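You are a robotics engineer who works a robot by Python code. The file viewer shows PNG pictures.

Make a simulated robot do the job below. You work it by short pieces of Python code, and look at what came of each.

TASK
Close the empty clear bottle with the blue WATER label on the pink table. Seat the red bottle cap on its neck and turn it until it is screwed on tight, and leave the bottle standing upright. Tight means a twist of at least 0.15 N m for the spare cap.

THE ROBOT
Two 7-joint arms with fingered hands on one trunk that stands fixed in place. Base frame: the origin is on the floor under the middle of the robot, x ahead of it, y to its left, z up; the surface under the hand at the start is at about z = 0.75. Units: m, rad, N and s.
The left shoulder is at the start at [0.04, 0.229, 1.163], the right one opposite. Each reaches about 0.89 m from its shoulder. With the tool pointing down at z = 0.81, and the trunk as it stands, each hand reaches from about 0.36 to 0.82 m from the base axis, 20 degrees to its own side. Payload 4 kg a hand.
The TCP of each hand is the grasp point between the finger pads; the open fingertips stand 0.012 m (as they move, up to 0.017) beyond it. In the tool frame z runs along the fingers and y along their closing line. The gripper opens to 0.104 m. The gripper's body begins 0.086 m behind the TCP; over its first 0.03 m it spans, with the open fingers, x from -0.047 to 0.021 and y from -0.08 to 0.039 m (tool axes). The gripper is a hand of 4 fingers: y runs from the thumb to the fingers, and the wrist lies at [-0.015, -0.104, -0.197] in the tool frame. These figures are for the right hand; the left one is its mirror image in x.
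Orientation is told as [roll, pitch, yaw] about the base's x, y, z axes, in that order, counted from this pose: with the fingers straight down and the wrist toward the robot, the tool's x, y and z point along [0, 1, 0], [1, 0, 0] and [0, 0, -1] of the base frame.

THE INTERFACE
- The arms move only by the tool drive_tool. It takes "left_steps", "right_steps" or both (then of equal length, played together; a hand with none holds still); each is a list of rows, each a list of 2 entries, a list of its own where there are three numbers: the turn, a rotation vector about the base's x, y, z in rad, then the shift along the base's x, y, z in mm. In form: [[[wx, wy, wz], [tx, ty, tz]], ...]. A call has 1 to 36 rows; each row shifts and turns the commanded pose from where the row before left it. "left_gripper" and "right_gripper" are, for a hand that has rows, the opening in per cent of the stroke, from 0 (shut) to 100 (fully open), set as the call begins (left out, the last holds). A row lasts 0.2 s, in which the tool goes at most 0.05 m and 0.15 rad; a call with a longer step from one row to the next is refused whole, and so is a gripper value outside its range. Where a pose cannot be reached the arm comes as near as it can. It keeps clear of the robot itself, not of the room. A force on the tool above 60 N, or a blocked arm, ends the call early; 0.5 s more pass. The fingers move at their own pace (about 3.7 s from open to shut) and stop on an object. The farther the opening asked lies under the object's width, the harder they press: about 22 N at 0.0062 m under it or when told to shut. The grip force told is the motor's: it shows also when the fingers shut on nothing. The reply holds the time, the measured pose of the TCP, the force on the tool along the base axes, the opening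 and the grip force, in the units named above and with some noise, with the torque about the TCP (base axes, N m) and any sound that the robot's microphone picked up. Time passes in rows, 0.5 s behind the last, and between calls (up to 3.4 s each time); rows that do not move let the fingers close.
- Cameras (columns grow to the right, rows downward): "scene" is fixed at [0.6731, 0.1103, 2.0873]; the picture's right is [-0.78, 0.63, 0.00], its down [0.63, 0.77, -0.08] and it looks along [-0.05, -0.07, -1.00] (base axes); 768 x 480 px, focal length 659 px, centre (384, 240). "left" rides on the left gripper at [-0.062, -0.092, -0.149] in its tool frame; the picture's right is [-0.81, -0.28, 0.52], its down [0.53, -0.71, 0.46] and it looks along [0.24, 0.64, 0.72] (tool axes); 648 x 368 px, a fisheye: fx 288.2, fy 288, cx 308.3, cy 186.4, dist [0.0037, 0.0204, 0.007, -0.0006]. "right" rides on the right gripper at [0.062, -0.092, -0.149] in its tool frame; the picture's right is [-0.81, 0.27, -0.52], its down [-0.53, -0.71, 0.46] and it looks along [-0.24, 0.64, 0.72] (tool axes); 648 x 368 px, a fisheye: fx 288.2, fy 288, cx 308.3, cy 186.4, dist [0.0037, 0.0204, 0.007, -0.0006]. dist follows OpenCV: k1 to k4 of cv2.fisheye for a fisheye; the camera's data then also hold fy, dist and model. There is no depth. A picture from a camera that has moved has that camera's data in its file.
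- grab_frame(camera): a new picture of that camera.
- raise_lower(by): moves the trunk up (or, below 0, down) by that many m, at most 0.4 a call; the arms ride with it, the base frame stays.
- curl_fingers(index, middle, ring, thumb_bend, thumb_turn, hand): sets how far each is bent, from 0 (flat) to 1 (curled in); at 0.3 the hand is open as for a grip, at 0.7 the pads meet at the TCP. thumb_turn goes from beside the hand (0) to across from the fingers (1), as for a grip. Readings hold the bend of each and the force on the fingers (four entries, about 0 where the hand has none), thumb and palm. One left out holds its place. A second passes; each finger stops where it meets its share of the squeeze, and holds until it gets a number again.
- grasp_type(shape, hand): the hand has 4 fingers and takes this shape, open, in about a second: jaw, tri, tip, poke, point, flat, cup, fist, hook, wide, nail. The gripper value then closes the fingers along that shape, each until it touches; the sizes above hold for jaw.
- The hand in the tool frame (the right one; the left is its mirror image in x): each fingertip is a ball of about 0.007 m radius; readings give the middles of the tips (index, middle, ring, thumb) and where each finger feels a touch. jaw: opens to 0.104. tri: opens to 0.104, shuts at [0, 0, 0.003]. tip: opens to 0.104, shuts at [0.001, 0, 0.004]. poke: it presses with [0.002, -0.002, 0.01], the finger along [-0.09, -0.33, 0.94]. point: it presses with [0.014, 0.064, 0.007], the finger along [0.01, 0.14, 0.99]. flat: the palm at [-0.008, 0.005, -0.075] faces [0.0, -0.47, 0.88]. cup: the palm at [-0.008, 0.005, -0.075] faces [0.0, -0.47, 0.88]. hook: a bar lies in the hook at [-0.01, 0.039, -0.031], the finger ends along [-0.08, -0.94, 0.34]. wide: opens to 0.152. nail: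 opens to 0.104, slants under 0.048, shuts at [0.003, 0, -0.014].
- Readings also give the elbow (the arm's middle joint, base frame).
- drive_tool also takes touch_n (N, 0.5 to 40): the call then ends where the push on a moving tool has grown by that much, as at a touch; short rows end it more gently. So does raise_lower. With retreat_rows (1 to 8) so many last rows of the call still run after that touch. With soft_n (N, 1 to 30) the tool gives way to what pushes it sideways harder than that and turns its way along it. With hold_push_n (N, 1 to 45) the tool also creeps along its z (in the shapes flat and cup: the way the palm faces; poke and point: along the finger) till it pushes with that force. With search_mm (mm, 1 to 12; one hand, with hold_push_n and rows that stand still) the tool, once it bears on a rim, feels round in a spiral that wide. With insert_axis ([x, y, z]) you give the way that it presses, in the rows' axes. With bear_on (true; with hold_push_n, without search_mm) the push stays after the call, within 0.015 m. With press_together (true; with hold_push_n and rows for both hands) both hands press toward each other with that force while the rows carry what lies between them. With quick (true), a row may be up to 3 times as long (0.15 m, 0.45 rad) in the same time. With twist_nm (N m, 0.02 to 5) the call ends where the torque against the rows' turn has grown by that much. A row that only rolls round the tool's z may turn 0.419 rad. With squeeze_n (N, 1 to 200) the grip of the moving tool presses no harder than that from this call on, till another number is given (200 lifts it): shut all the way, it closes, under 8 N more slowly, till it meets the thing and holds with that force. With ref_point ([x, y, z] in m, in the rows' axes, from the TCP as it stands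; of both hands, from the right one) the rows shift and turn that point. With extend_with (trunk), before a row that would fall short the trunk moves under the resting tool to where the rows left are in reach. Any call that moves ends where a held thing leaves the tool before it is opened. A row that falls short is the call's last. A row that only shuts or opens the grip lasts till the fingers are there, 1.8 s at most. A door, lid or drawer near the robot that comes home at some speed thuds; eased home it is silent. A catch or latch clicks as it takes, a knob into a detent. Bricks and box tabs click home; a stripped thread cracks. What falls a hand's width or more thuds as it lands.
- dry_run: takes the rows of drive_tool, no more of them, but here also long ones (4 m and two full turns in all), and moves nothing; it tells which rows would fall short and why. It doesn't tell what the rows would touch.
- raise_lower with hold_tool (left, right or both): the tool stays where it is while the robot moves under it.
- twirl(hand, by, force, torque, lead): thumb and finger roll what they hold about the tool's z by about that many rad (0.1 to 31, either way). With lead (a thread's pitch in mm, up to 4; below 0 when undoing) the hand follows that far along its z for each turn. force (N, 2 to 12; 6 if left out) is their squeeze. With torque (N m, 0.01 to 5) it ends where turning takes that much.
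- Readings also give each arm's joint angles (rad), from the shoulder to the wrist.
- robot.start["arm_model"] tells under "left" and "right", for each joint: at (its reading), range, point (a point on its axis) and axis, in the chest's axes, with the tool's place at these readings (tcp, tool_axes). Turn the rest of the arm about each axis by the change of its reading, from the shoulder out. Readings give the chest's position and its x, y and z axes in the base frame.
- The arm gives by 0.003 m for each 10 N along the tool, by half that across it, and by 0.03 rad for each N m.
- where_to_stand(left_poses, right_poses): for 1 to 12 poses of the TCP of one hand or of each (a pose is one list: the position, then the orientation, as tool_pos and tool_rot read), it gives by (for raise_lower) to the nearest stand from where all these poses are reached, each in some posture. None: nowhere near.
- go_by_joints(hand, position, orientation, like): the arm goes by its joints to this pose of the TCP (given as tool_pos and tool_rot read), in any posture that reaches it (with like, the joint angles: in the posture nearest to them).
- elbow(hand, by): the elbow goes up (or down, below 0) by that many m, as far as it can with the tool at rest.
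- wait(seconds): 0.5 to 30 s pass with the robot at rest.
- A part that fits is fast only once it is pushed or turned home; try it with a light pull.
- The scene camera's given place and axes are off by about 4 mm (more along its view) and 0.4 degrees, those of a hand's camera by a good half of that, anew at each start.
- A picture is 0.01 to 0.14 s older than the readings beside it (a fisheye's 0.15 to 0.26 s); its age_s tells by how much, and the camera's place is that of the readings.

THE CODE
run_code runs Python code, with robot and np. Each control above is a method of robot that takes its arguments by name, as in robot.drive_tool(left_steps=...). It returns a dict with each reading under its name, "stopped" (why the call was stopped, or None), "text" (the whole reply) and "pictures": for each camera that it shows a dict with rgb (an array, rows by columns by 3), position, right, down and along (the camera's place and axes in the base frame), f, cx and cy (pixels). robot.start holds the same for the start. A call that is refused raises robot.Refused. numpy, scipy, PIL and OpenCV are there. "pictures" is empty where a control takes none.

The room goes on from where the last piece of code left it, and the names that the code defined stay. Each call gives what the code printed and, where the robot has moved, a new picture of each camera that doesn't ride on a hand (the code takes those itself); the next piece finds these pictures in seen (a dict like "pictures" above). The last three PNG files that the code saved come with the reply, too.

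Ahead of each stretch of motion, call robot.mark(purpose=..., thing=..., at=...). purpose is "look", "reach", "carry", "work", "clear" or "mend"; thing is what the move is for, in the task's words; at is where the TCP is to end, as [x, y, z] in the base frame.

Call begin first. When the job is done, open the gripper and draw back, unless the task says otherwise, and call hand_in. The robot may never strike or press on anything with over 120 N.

Request:
begin()

```text
The code runs in /workdir/runs/start0.
time_s: 0.0
left_tool_pos: [0.5603, 0.281, 1.1504]
left_tool_rot: [0.001, 0.002, 0.0]
left_wrist_force: [0.8, -0.5, 0.2]
left_ft_torque: [0.03, -0.01, 0.01]
left_width: 0.1037
left_grasp_force: 0.1
left_shape: jaw
left_bend: [0.3, 0.3, 0.3, 0.3, 0.97]
left_finger forces: [0.0, 0.0, 0.0, 0.0, 0.0, 0.0]
left_fingertips: [[-0.0063, 0.059, 0.0028], [0.0111, 0.0584, 0.0033], [0.0283, 0.0593, 0.0004], [0.0005, -0.0587, 0.0017]]
left_joint angles: [1.456, 0.895, -0.813, 1.855, 1.157, -1.787, 0.733]
left_elbow: [0.2726, 0.487, 1.1595]
right_tool_pos: [0.5993, -0.1791, 1.1155]
right_tool_rot: [-0.001, 0.002, -0.003]
right_wrist_force: [0.0, 0.2, -1.0]
right_ft_torque: [-0.01, 0.0, -0.01]
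right_width: 0.1039
right_grasp_force: 0.1
right_shape: jaw
right_bend: [0.3, 0.3, 0.3, 0.3, 0.97]
right_finger forces: [0.0, 0.0, 0.0, 0.0, 0.1, 0.0]
right_fingertips: [[0.0056, 0.0579, 0.0029], [-0.011, 0.0588, 0.004], [-0.0275, 0.0589, -0.0002], [-0.0006, -0.0594, 0.0016]]
right_joint angles: [1.517, 0.675, -1.023, 1.766, -2.091, 1.717, -2.241]
right_elbow: [0.3234, -0.423, 1.1632]
trunk travel left (down, up): [-0.369, 0.138]
chest position: [0.0156, -0.0005, 1.1622]
chest axes: [[0.9999, -0.0002, -0.0137], [0.0002, 1.0, 0.0], [0.0137, 0.0, 0.9999]]
at 0 s; pictures: scene
```

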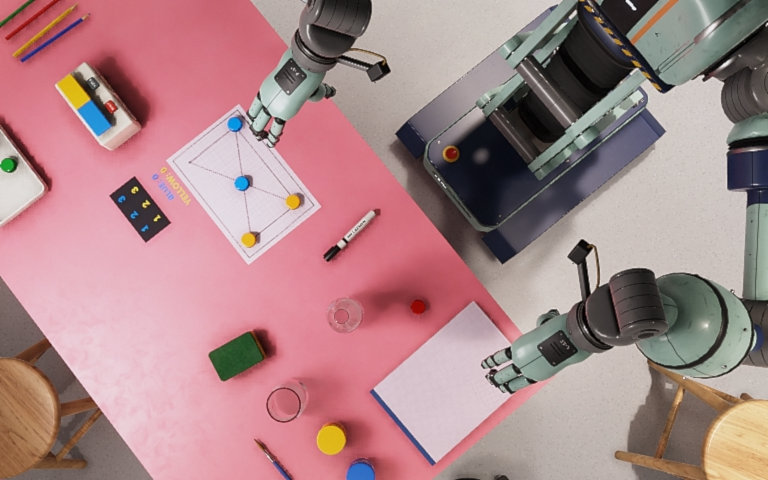

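```python
import numpy as np, cv2
from PIL import Image
print(robot.start.keys())
print(robot.start['pictures']['scene'].keys())
for k,v in robot.start['pictures']['scene'].items():
    if k!='rgb': print(k,v)
print(robot.start['arm_model'])
S=robot.start['pictures']['scene']
im=Image.fromarray(S['rgb']).crop((290,250,470,370)).resize((1080,720),Image.BICUBIC); im.save('s.png')
L=robot.grab_frame(camera='left'); R=robot.grab_frame(camera='right')
print(L.keys())
for n,P in (('left',L),('right',R)):
    p=P['pictures'][n]
    Image.fromarray(p['rgb']).resize((1296,736),Image.BICUBIC).save(n+'.png')
    print({k:v for k,v in p.items() if k!='rgb'})
```

```text
dict_keys(['stopped', 'text', 'time_s', 'left_tool_pos', 'left_tool_rot', 'left_wrist_force', 'left_ft_torque', 'left_width', 'left_grasp_force', 'left_shape', 'left_bend', 'left_finger forces', 'left_fingertips', 'left_joint angles', 'left_elbow', 'right_tool_pos', 'right_tool_rot', 'right_wrist_force', 'right_ft_torque', 'right_width', 'right_grasp_force', 'right_shape', 'right_bend', 'right_finger forces', 'right_fingertips', 'right_joint angles', 'right_elbow', 'trunk travel left (down, up)', 'chest position', 'chest axes', 'pictures', 'arm_model'])
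dict_keys(['position', 'right', 'down', 'along', 'f', 'cx', 'cy', 'age_s', 'rgb'])
position [0.6731 0.1103 2.0873]
right [-0.7764  0.6302  0.    ]
down [ 0.628   0.7736 -0.0849]
along [-0.0535 -0.0659 -0.9964]
f 659.4
cx 384.0
cy 240.0
age_s 0.04
{'left': {'at': [1.45508, 0.8957, -0.81385, 1.85563, 1.15628, -1.78687, 0.73356], 'range': [[-1.15192, 2.96706], [-0.40143, 2.56563], [-2.56563, 2.56563], [0.03491, 2.51327], [-2.86234, 2.86234], [-2.00713, 2.00713], [-3.00197, 3.00197]], 'point': [[0.0241, 0.1579, 0.0007], [0.0241, 0.2289, 0.0007], [0.0883, 0.3096, -0.0059], [0.2576, 0.484, -0.0022], [0.325, 0.4368, 0.0636], [0.4182, 0.2962, 0.1962], [0.4524, 0.2963, 0.1532]], 'axis': [[0.0, -1.0, 0.0], [0.1019, 0.0, 0.9948], [-0.6217, -0.7807, 0.0637], [0.4592, -0.4291, -0.7778], [-0.4343, 0.6554, -0.618], [-0.5243, -0.7418, -0.4181], [-0.6222, -0.0014, 0.7828]], 'slides': [False, False, False, False, False, False, False], 'tcp': [0.5277, 0.2816, 0.0017], 'tool_axes': [[0.0003, 1.0, 0.002], [0.9997, -0.0004, 0.0258], [0.0258, 0.002, -0.9997]]}, 'right': {'at': [1.51756, 0.67562, -1.02329, 1.7668, -2.09143, 1.7174, -2.24065], 'range': [[-1.15192, 2.96706], [-0.40143, 2.56563], [-2.56563, 2.56563], [0.03491, 2.51327], [-2.86234, 2.86234], [-2.00713, 2.00713], [-3.00197, 3.00197]], 'point': [[0.0241, -0.1579, 0.0007], [0.0241, -0.2289, 0.0007], [0.1047, -0.2935, -0.0025], [0.3096, -0.4241, 0.0052], [0.3757, -0.3605, 0.0573], [0.4597, -0.1942, 0.1636], [0.4939, -0.1943, 0.1205]], 'axis': [[0.0, -1.0, 0.0], [-0.0395, 0.0, -0.9992], [0.7798, -0.6253, -0.0309], [-0.2915, -0.4062, 0.8661], [0.3917, 0.7753, 0.4955], [-0.6121, 0.6216, -0.4889], [0.6225, -0.0026, -0.7827]], 'slides': [False, False, False, False, False, False, False], 'tcp': [0.5693, -0.1797, -0.0309], 'tool_axes': [[0.0024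, 1.0, -0.0014], [0.9997, -0.0024, 0.0261], [0.0261, -0.0015, -0.9997]]}}
dict_keys(['stopped', 'text', 'taken', 'pictures'])
{'position': array([0.4681, 0.2207, 1.2986]), 'right': array([-0.2762, -0.8097, -0.5177]), 'down': array([-0.7137,  0.5336, -0.4538]), 'along': array([ 0.6437,  0.2441, -0.7253]), 'f': 288.2, 'cx': 308.3, 'cy': 186.4, 'fy': 288.0, 'dist': array([ 0.0037,  0.0204,  0.007 , -0.0006]), 'model': 'fisheye', 'age_s': 0.193}
{'position': array([ 0.508 , -0.1177,  1.2635]), 'right': array([ 0.2748, -0.8095,  0.5189]), 'down': array([-0.7153, -0.5327, -0.4521]), 'along': array([ 0.6425, -0.2469, -0.7254]), 'f': 288.2, 'cx': 308.3, 'cy': 186.4, 'fy': 288.0, 'dist': array([ 0.0037,  0.0204,  0.007 , -0.0006]), 'model': 'fisheye', 'age_s': 0.23}
at 0 s; pictures: s.png, left.png, right.png
```

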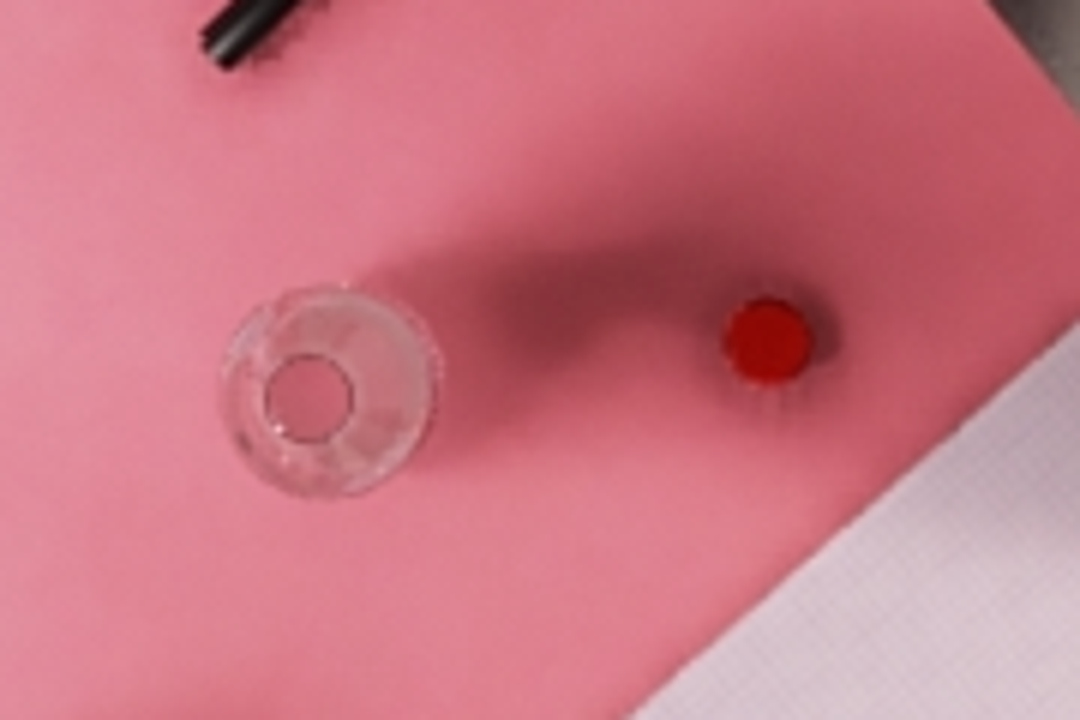

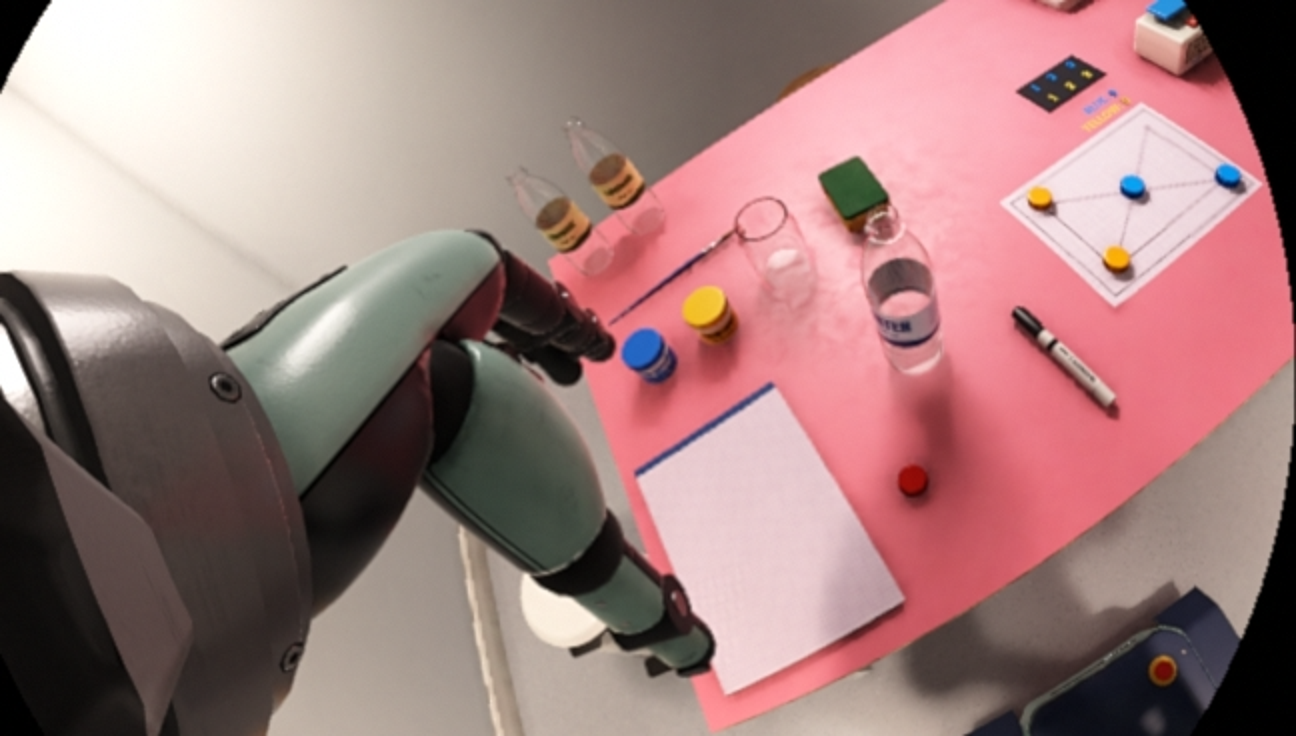

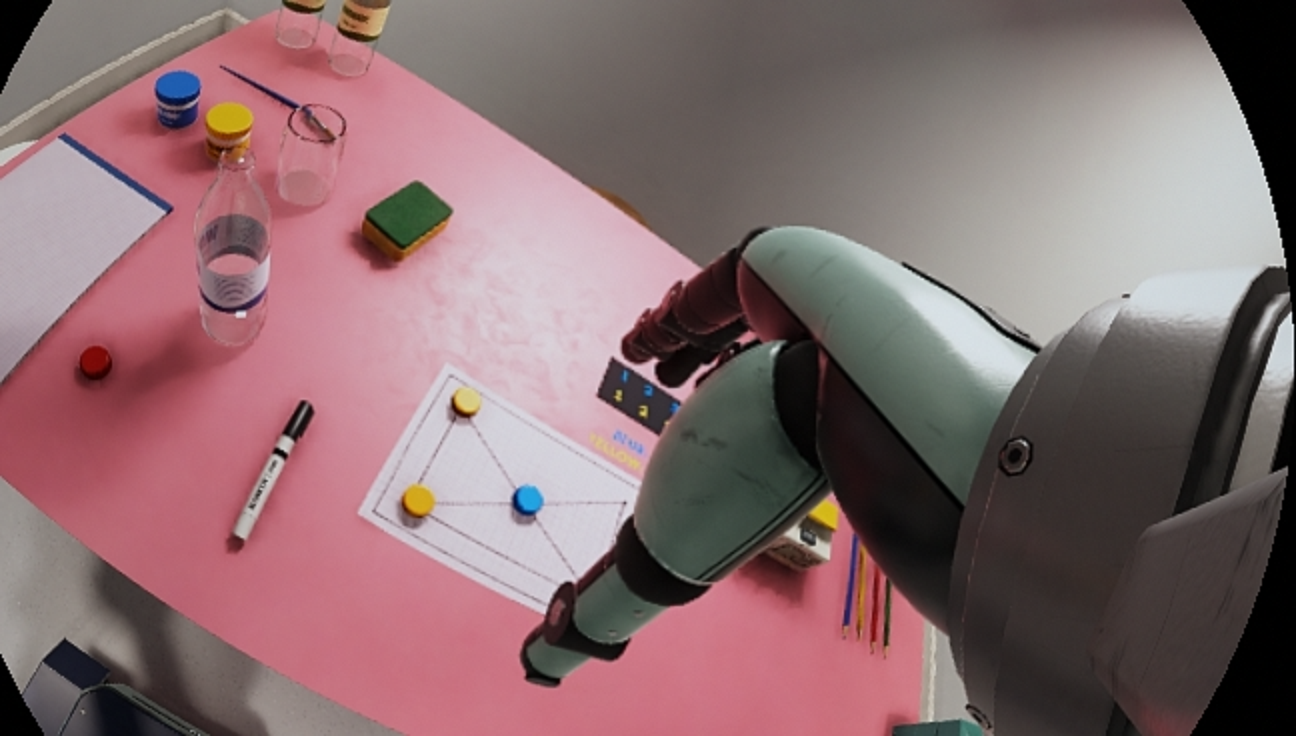

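```python
from scipy.spatial.transform import Rotation as Rot
from scipy.optimize import least_squares
def ray(p,u,v):
    if p.get('model')=='fisheye':
        K=np.array([[p['f'],0,p['cx']],[0,p['fy'],p['cy']],[0,0,1.]])
        xd=(u-p['cx'])/p['f']; yd=(v-p['cy'])/p['fy']; td=np.hypot(xd,yd); k=p['dist']; t=td
        for _ in range(20): t=td/(1+k[0]*t**2+k[1]*t**4+k[2]*t**6+k[3]*t**8)
        d=np.array([np.sin(t)*xd/td,np.sin(t)*yd/td,np.cos(t)])
    else:
        d=np.array([(u-p['cx'])/p['f'],(v-p['cy'])/p['f'],1.])
    w=d[0]*np.array(p['right'])+d[1]*np.array(p['down'])+d[2]*np.array(p['along'])
    return np.array(p['position']),w/np.linalg.norm(w)
def proj(p,X):
    X=np.atleast_2d(X)-np.array(p['position'])
    x=X@p['right'];y=X@p['down'];z=X@p['along']
    if p.get('model')=='fisheye':
        r=np.hypot(x,y);t=np.arctan2(r,z);k=p['dist'];td=t*(1+k[0]*t**2+k[1]*t**4+k[2]*t**6+k[3]*t**8)
        return np.c_[p['cx']+p['f']*td*x/r,p['cy']+p['fy']*td*y/r]
    return np.c_[p['cx']+p['f']*x/z,p['cy']+p['f']*y/z]
def onz(p,u,v,z):
    o,d=ray(p,u,v); return o+d*(z-o[2])/d[2]
def tri(obs):
    A=np.zeros((3,3));b=np.zeros(3)
    for p,u,v in obs:
        o,d=ray(p,u,v);M=np.eye(3)-np.outer(d,d);A+=M;b+=M@o
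    X=np.linalg.solve(A,b)
    return X,[np.round(proj(p,X)[0]-[u,v],1) for p,u,v in obs]
def crop(p,box,s,name=None,rgb=None):
    im=Image.fromarray(p['rgb'] if rgb is None else rgb).crop(box).resize(((box[2]-box[0])*s,(box[3]-box[1])*s),Image.BICUBIC)
    if name: im.save(name)
    return im
def avg(cam,n=6):
    ps=[robot.grab_frame(camera=cam)['pictures'][cam] for _ in range(n)]
    p=dict(ps[-1]); p['rgb']=np.mean([q['rgb'].astype(float) for q in ps],0).round().astype(np.uint8)
    for k in ('position','right','down','along'): p[k]=np.mean([q[k] for q in ps],0)
    return p
L0=avg('left');R0=avg('right');S0=avg('scene')
crop(L0,(410,90,500,260),6,'l.png');crop(R0,(30,60,160,200),7,'r.png');crop(S0,(315,280,435,345),10,'s.png')
```

```text
at 0 s; pictures: l.png, r.png, s.png
```

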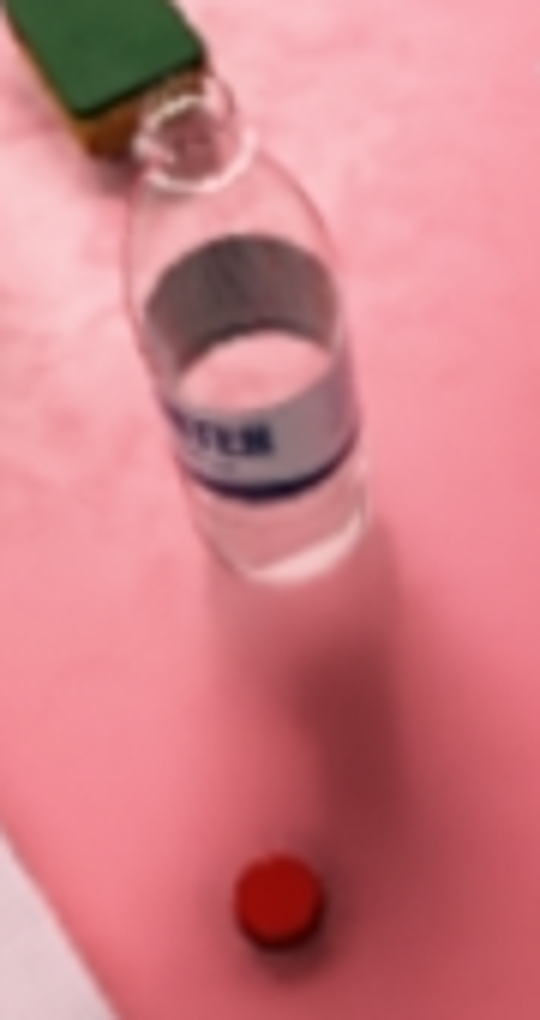

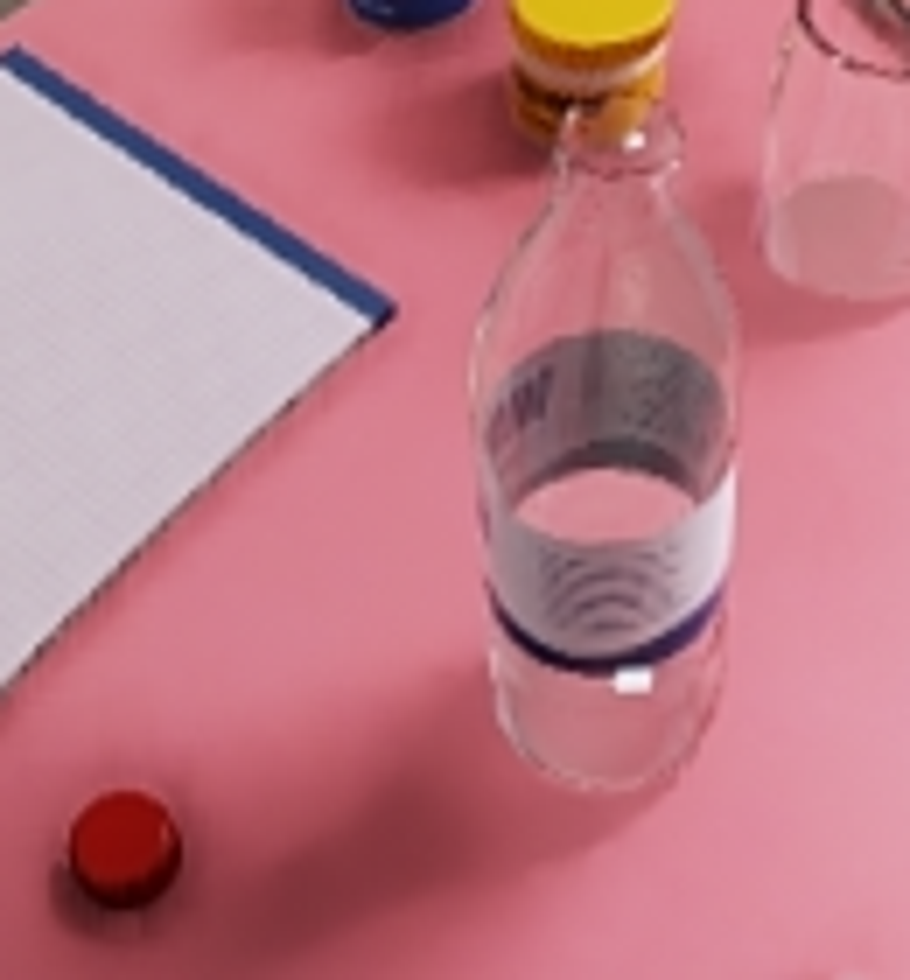

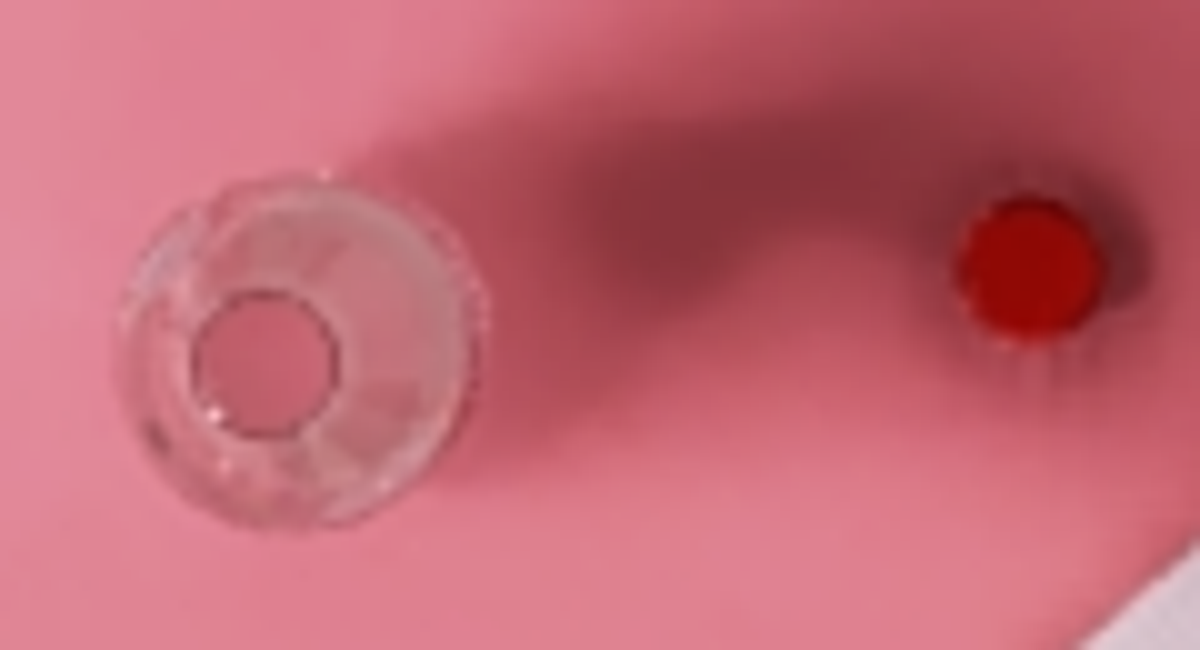

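```python
np.set_printoptions(precision=4,suppress=True)
cap_o=[(S0,315+102.9,280+26.9),(L0,410+278/6,90+895/6),(R0,30+122/7,60+838/7)]
print('cap',tri(cap_o))
neck_o=[(S0,315+26.6,280+36.4),(L0,410+186/6,90+113/6),(R0,30+622/7,60+133/7)]
print('neck',tri(neck_o))
print('neck SR',tri([neck_o[0],neck_o[2]]))
def blob(p,u,v,col,r=12):
    a=p['rgb'].astype(float); x0=int(u-r);y0=int(v-r); w=a[y0:y0+2*r,x0:x0+2*r]
    return x0,y0,w
lm={'y1':[(S0,293,202),(L0,1116/2,258/2),(R0,418/2,499/2)],
'y2':[(S0,249,240.5),(L0,1041/2,197/2),(R0,466/2,400/2)],
'b1':[(S0,242.5,183.5),(L0,1133/2,185/2),(R0,528/2,498/2)],
'pad':[(S0,371,391),(L0,772/2,383/2),(R0,173/2,209/2)],
'ylid':[(S0,331,439),(L0,706/2,306/2),(R0,229/2,118/2)],
'papc':[(S0,321,207),(L0,1117/2,306/2),(R0,358/2,513/2)],
'papd':[(S0,249,264.5),(L0,1001/2,203/2),(R0,447/2,363/2)]}
for k,o in lm.items(): print(k,tri(o))
```

```text
cap (array([0.6327, 0.169 , 0.7586]), [array([ 0.2, -0.7]), array([-0.1,  0.8]), array([ 0.8, -1. ])])
neck (array([0.7502, 0.092 , 0.9614]), [array([0.3, 0.1]), array([0.2, 0.2]), array([ 0.6, -0.3])])
neck SR (array([0.75 , 0.092, 0.961]), [array([0.4, 0.1]), array([ 0.5, -0. ])])
y1 (array([ 0.6961, -0.1547,  0.7592]), [array([ 0. , -0.3]), array([0.3, 0.6]), array([ 0.3, -0.9])])
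y2 (array([ 0.813 , -0.1496,  0.7604]), [array([ 0.1, -0.8]), array([-0.3,  0.5]), array([ 0.4, -0.6])])
b1 (array([ 0.7523, -0.2487,  0.7621]), [array([-0.1, -0.3]), array([0.2, 0.4]), array([ 0. , -0.7])])
pad (array([0.8124, 0.2397, 0.7505]), [array([-0.3, -0.1]), array([0.4, 0.8]), array([ 0.3, -0.8])])
ylid (array([0.9216, 0.2579, 0.7989]), [array([ 0.8, -0.4]), array([-0.4,  0.4]), array([ 1. , -0.2])])
papc (array([ 0.6568, -0.1132,  0.7542]), [array([ 0.1, -1.3]), array([-0.6,  0.6]), array([ 0.2, -1.1])])
papd (array([ 0.8447, -0.113 ,  0.7505]), [array([-0.1, -0.6]), array([-0.2,  0.4]), array([ 0.2, -0.5])])
at 0 s; pictures: none, as the robot has not moved
```

```python
from PIL import ImageDraw
def circ(c,r,n=60):
    a=np.linspace(0,2*np.pi,n); return np.array(c)+np.c_[r*np.cos(a),r*np.sin(a),0*a]
def overlay(p,box,s,curves,name=None,col=(0,255,0)):
    im=crop(p,box,s); d=ImageDraw.Draw(im)
    for c in curves:
        q=(proj(p,c)-box[:2])*s
        for x,y in q: d.ellipse([x-1,y-1,x+1,y+1],fill=col)
    if name: im.save(name)
    return im
bx,by=0.750,0.092
cur=[circ([bx,by,0.961],0.0125,24),circ([bx,by,0.748],0.031),circ([bx,by,0.81],0.032),circ([bx,by,0.865],0.032),circ([0.6327,0.169,0.760],0.0145,24),circ([0.6327,0.169,0.746],0.0145,24)]
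overlay(L0,(410,90,500,260),6,cur,'l.png');overlay(R0,(30,60,160,200),7,cur,'r.png')
R_DOWN=np.array([[0,1,0],[1,0,0],[0,0,-1.]]).T
def Rtool(rpy): return Rot.from_euler('xyz',rpy).as_matrix()@R_DOWN
def rpy_of(Rm): return Rot.from_matrix(Rm@R_DOWN.T).as_euler('xyz')
st=robot.start
pl=np.array(st['left_tool_pos'])
for y0 in (0.9,):
  rows=[[[0,0,0],list((np.array([0.633,0.169,0.766])-pl)*1000)],[[0,0,0],[0,0,220]],[[0,0,0],[117,-77,-20]]]
  print(robot.dry_run(left_steps=rows+[[[0,0,-0.2],[0,0,0]]]*12)['text'])
  print(robot.dry_run(left_steps=rows+[[[0,0,0.2],[0,0,0]]]*10)['text'])
```

```text
left hand would fall short: row 9, 10, 11, 12, 13, 14, 15 (row 9: the arm is stretched; short by 0.001 m and 0.209 rad; no clear posture reaches the last pose from here; with extend_with the robot looks for a place from which the rows are in reach)
left fingertips at the last pose, as now bent (base frame): [[0.7, 0.058, 0.962], [0.711, 0.045, 0.961], [0.722, 0.031, 0.965], [0.791, 0.132, 0.963]]
left hand would fall short: row 8, 9, 10, 11, 12, 13 (row 8: the arm is stretched; short by 0.002 m and 0.105 rad; no clear posture reaches the last pose from here; with extend_with the robot looks for a place from which the rows are in reach)
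left fingertips at the last pose, as now bent (base frame): [[0.728, 0.148, 0.962], [0.713, 0.142, 0.961], [0.697, 0.136, 0.965], [0.772, 0.039, 0.963]]
at 0 s; pictures: scene, l.png, r.png
```

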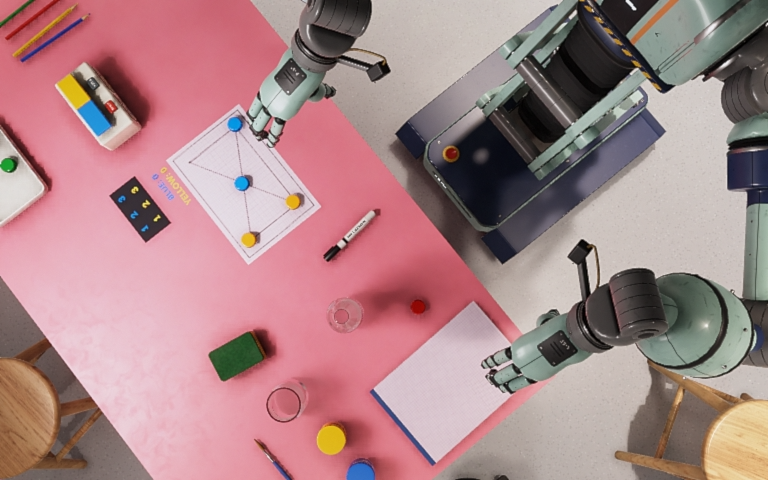

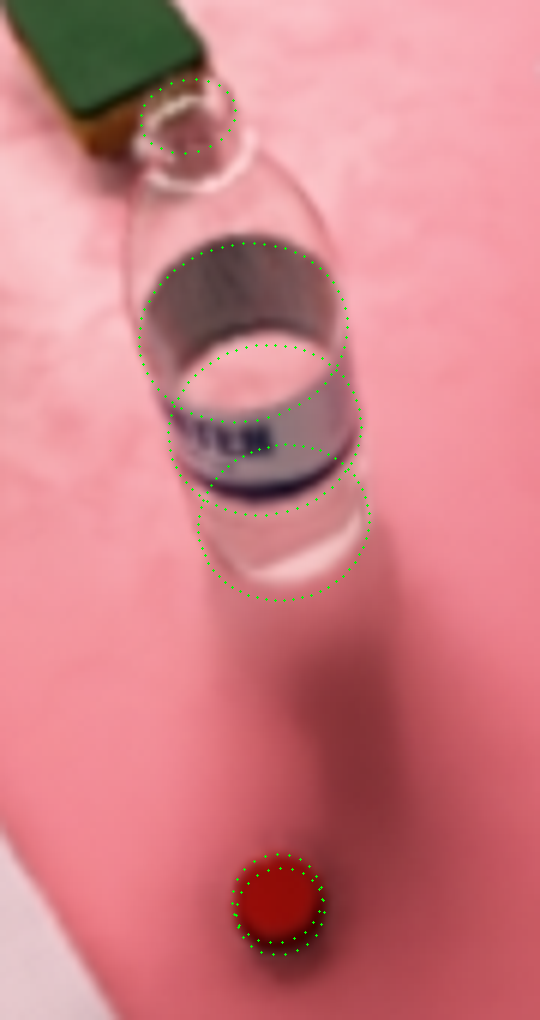

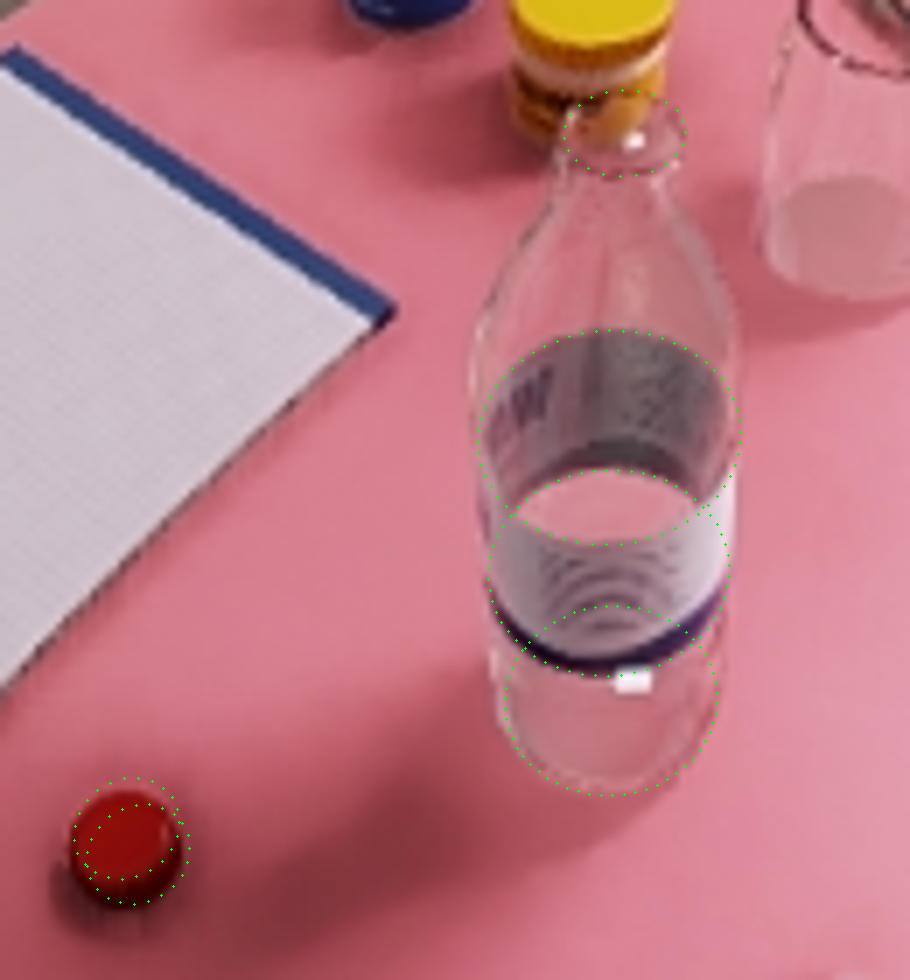

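```python
def pose(st,h): return np.array(st[h+'_tool_pos']),Rtool(st[h+'_tool_rot'])
def ease(n):
    t=np.linspace(0,1,n+1); return 0.5-0.5*np.cos(np.pi*t)
def rows_to(p0,R0_,p1,R1,n,via=None):
    s=ease(n); rv=Rot.from_matrix(R1@R0_.T).as_rotvec()
    P=[np.array(p0)]+[np.array(v) for v in (via or [])]+[np.array(p1)]
    def bez(t):
        Q=P
        while len(Q)>1: Q=[(1-t)*a+t*b for a,b in zip(Q[:-1],Q[1:])]
        return Q[0]
    pts=[bez(t) for t in s]
    return [[[float(x) for x in rv*(s[i+1]-s[i])],[float(x) for x in (pts[i+1]-pts[i])*1000]] for i in range(n)]
Z=[[0,0,0],[0,0,0]]
RR=Rtool([1.50,0,-0.25])
Bg=np.array([0.750,0.092,0.858])
Rpre=Bg-RR[:,2]*0.075
print(RR,Rpre)
pr,Rr=pose(st,'right');pl,Rl=pose(st,'left')
rr=rows_to(pr,Rr,Rpre,RR,18,via=[Rpre-RR[:,2]*0.09+[0,0,0.03]])
lr=rows_to(pl,Rl,[0.632,0.169,0.815],R_DOWN,18,via=[[0.625,0.18,0.93]])
print(robot.dry_run(left_steps=lr+[[[0,0,0],[0,0,-50]]],right_steps=rr+[[[0,0,0],list(RR[:,2]*80)]])['text'])
print(max(np.linalg.norm(r[1]) for r in rr+lr),max(np.linalg.norm(r[0]) for r in rr))
```

```text
[[ 0.0175  0.9689  0.2468]
 [ 0.0685 -0.2474  0.9665]
 [ 0.9975  0.     -0.0707]] [0.7315 0.0195 0.8633]
every row is in reach
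left fingertips at the last pose, as now bent (base frame): [[0.687, 0.164, 0.761], [0.688, 0.181, 0.76], [0.689, 0.198, 0.764], [0.57, 0.17, 0.762]]
right fingertips at the last pose, as now bent (base frame): [[0.807, 0.085, 0.864], [0.808, 0.084, 0.847], [0.807, 0.079, 0.83], [0.693, 0.113, 0.858]]
33.485237123441415 0.13175638266882914
at 0 s; pictures: scene
```

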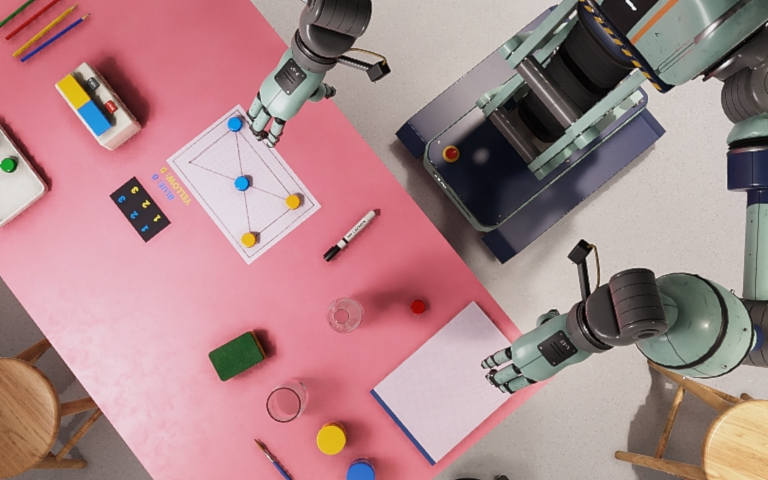

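```python
def show(st,hs=('left','right'),keys=('tool_pos','tool_rot','wrist_force','ft_torque','width','grasp_force','finger forces','fingertips')):
    print('t',st['time_s'],'stopped',st['stopped'])
    for h in hs:
        for k in keys: print(' ',h,k,st[h+'_'+k])
robot.mark(purpose='reach',thing='red bottle cap (left hand) and WATER bottle (right hand)',at=[0.632,0.169,0.815])
st=robot.grasp_type(shape='tri',hand='left'); print(st['left_fingertips'])
st=robot.drive_tool(left_steps=lr,right_steps=rr,left_gripper=50)
print(st['text'])
L1=avg('left');R1=avg('right');st1=st
crop(L1,(0,0,648,368),2,'l.png');crop(R1,(0,0,648,368),2,'r.png')
```

```text
[[-0.0083, 0.0578, 0.0036], [0.0088, 0.0589, 0.005], [0.0251, -0.0064, -0.0522], [0.0005, -0.0587, 0.0017]]
time_s: 6.3
left_tool_pos: [0.6304, 0.1708, 0.8135]
left_tool_rot: [0.001, 0.002, 0.0]
left_wrist_force: [0.2, -0.2, -0.3]
left_ft_torque: [-0.02, -0.01, 0.02]
left_width: 0.0512
left_grasp_force: 0.1
left_shape: tri
left_bend: [0.5, 0.5, 0.95, 0.5, 1.0]
left_finger forces: [0.1, 0.1, 0.0, 0.0, 0.1, 0.0]
left_fingertips: [[-0.0073, 0.0326, 0.0045], [0.0086, 0.0325, 0.0036], [0.0246, -0.0069, -0.0557], [-0.0009, -0.0339, 0.0038]]
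left_joint angles: [0.956, 0.628, -1.112, 1.642, 0.571, -1.248, 0.937]
left_elbow: [0.2859, 0.4106, 1.0024]
right_tool_pos: [0.731, 0.0187, 0.8644]
right_tool_rot: [1.501, 0.002, -0.248]
right_wrist_force: [0.6, 0.8, 0.4]
right_ft_torque: [0.01, 0.02, -0.02]
right_width: 0.104
right_grasp_force: 0.0
right_shape: jaw
right_bend: [0.3, 0.3, 0.3, 0.3, 0.97]
right_finger forces: [0.0, 0.1, 0.0, 0.0, 0.0, 0.0]
right_fingertips: [[0.0056, 0.0579, 0.0029], [-0.011, 0.0588, 0.004], [-0.0275, 0.0589, -0.0002], [-0.0006, -0.0594, 0.0016]]
right_joint angles: [1.037, 0.34, -1.506, 0.997, -1.838, -0.318, -1.721]
right_elbow: [0.327, -0.3168, 0.9929]
left joints allow a turn about the tool's z of: [1.92, -2.094]
right joints allow a turn about the tool's z of: [1.571, -0.524]
trunk travel left (down, up): [-0.369, 0.138]
chest position: [0.0156, -0.0005, 1.1622]
chest axes: [[0.9999, 0.0, -0.0137], [0.0, 1.0, 0.0], [0.0137, 0.0, 0.9999]]
at 6 s; pictures: scene, l.png, r.png
```

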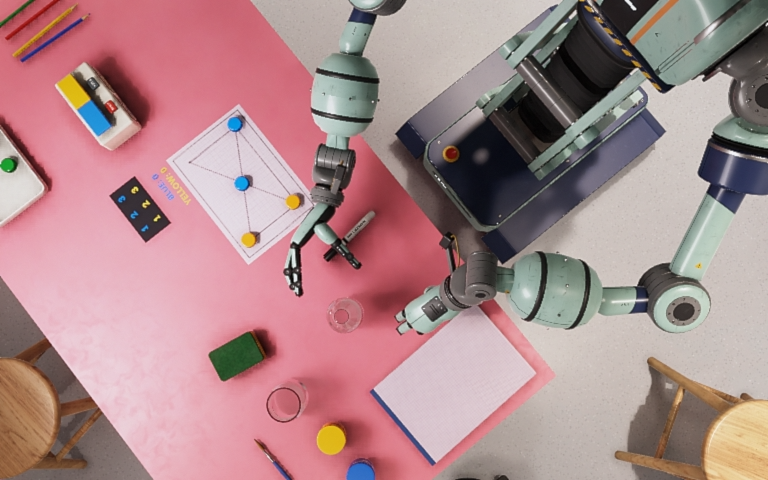

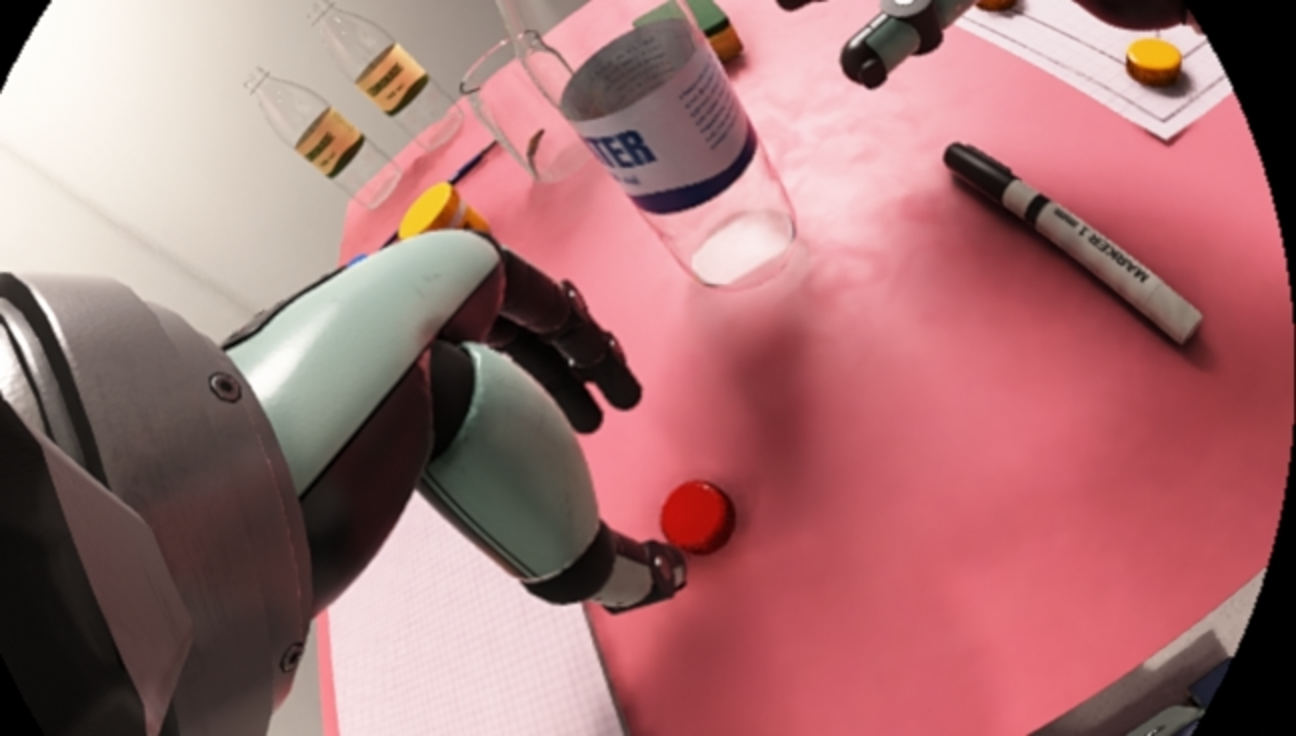

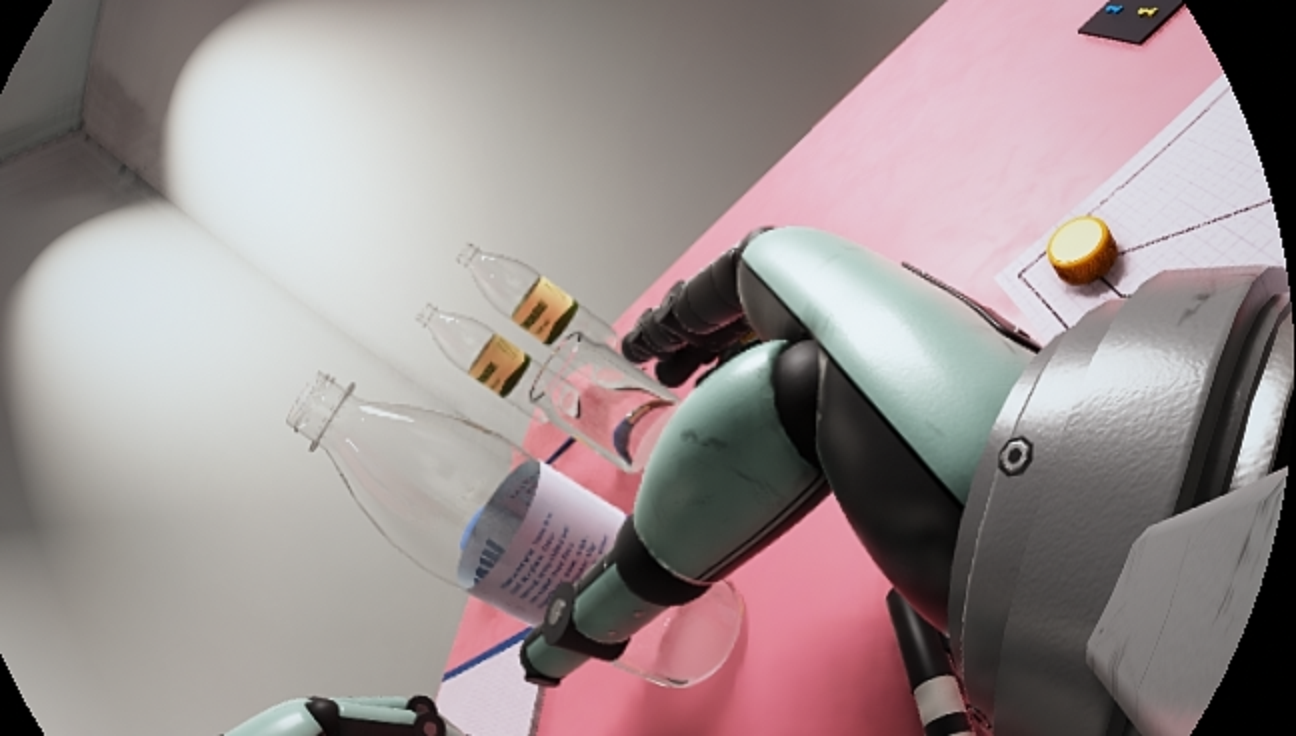

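```python
cur=[circ([0.6327,0.169,0.760],0.0145,36),circ([0.6327,0.169,0.746],0.0145,36)]
overlay(L1,(320,230,380,290),14,cur,'l.png')
cur=[circ([bx,by,0.961],0.0125,24),circ([bx,by,0.943],0.016,24),circ([bx,by,0.748],0.031),circ([bx,by,0.81],0.032),circ([bx,by,0.865],0.032)]
overlay(R1,(130,170,390,360),4,cur,'r.png')
overlay(L1,(250,0,420,160),6,cur,'l2.png')
```

```text
at 6 s; pictures: l.png, r.png, l2.png
```

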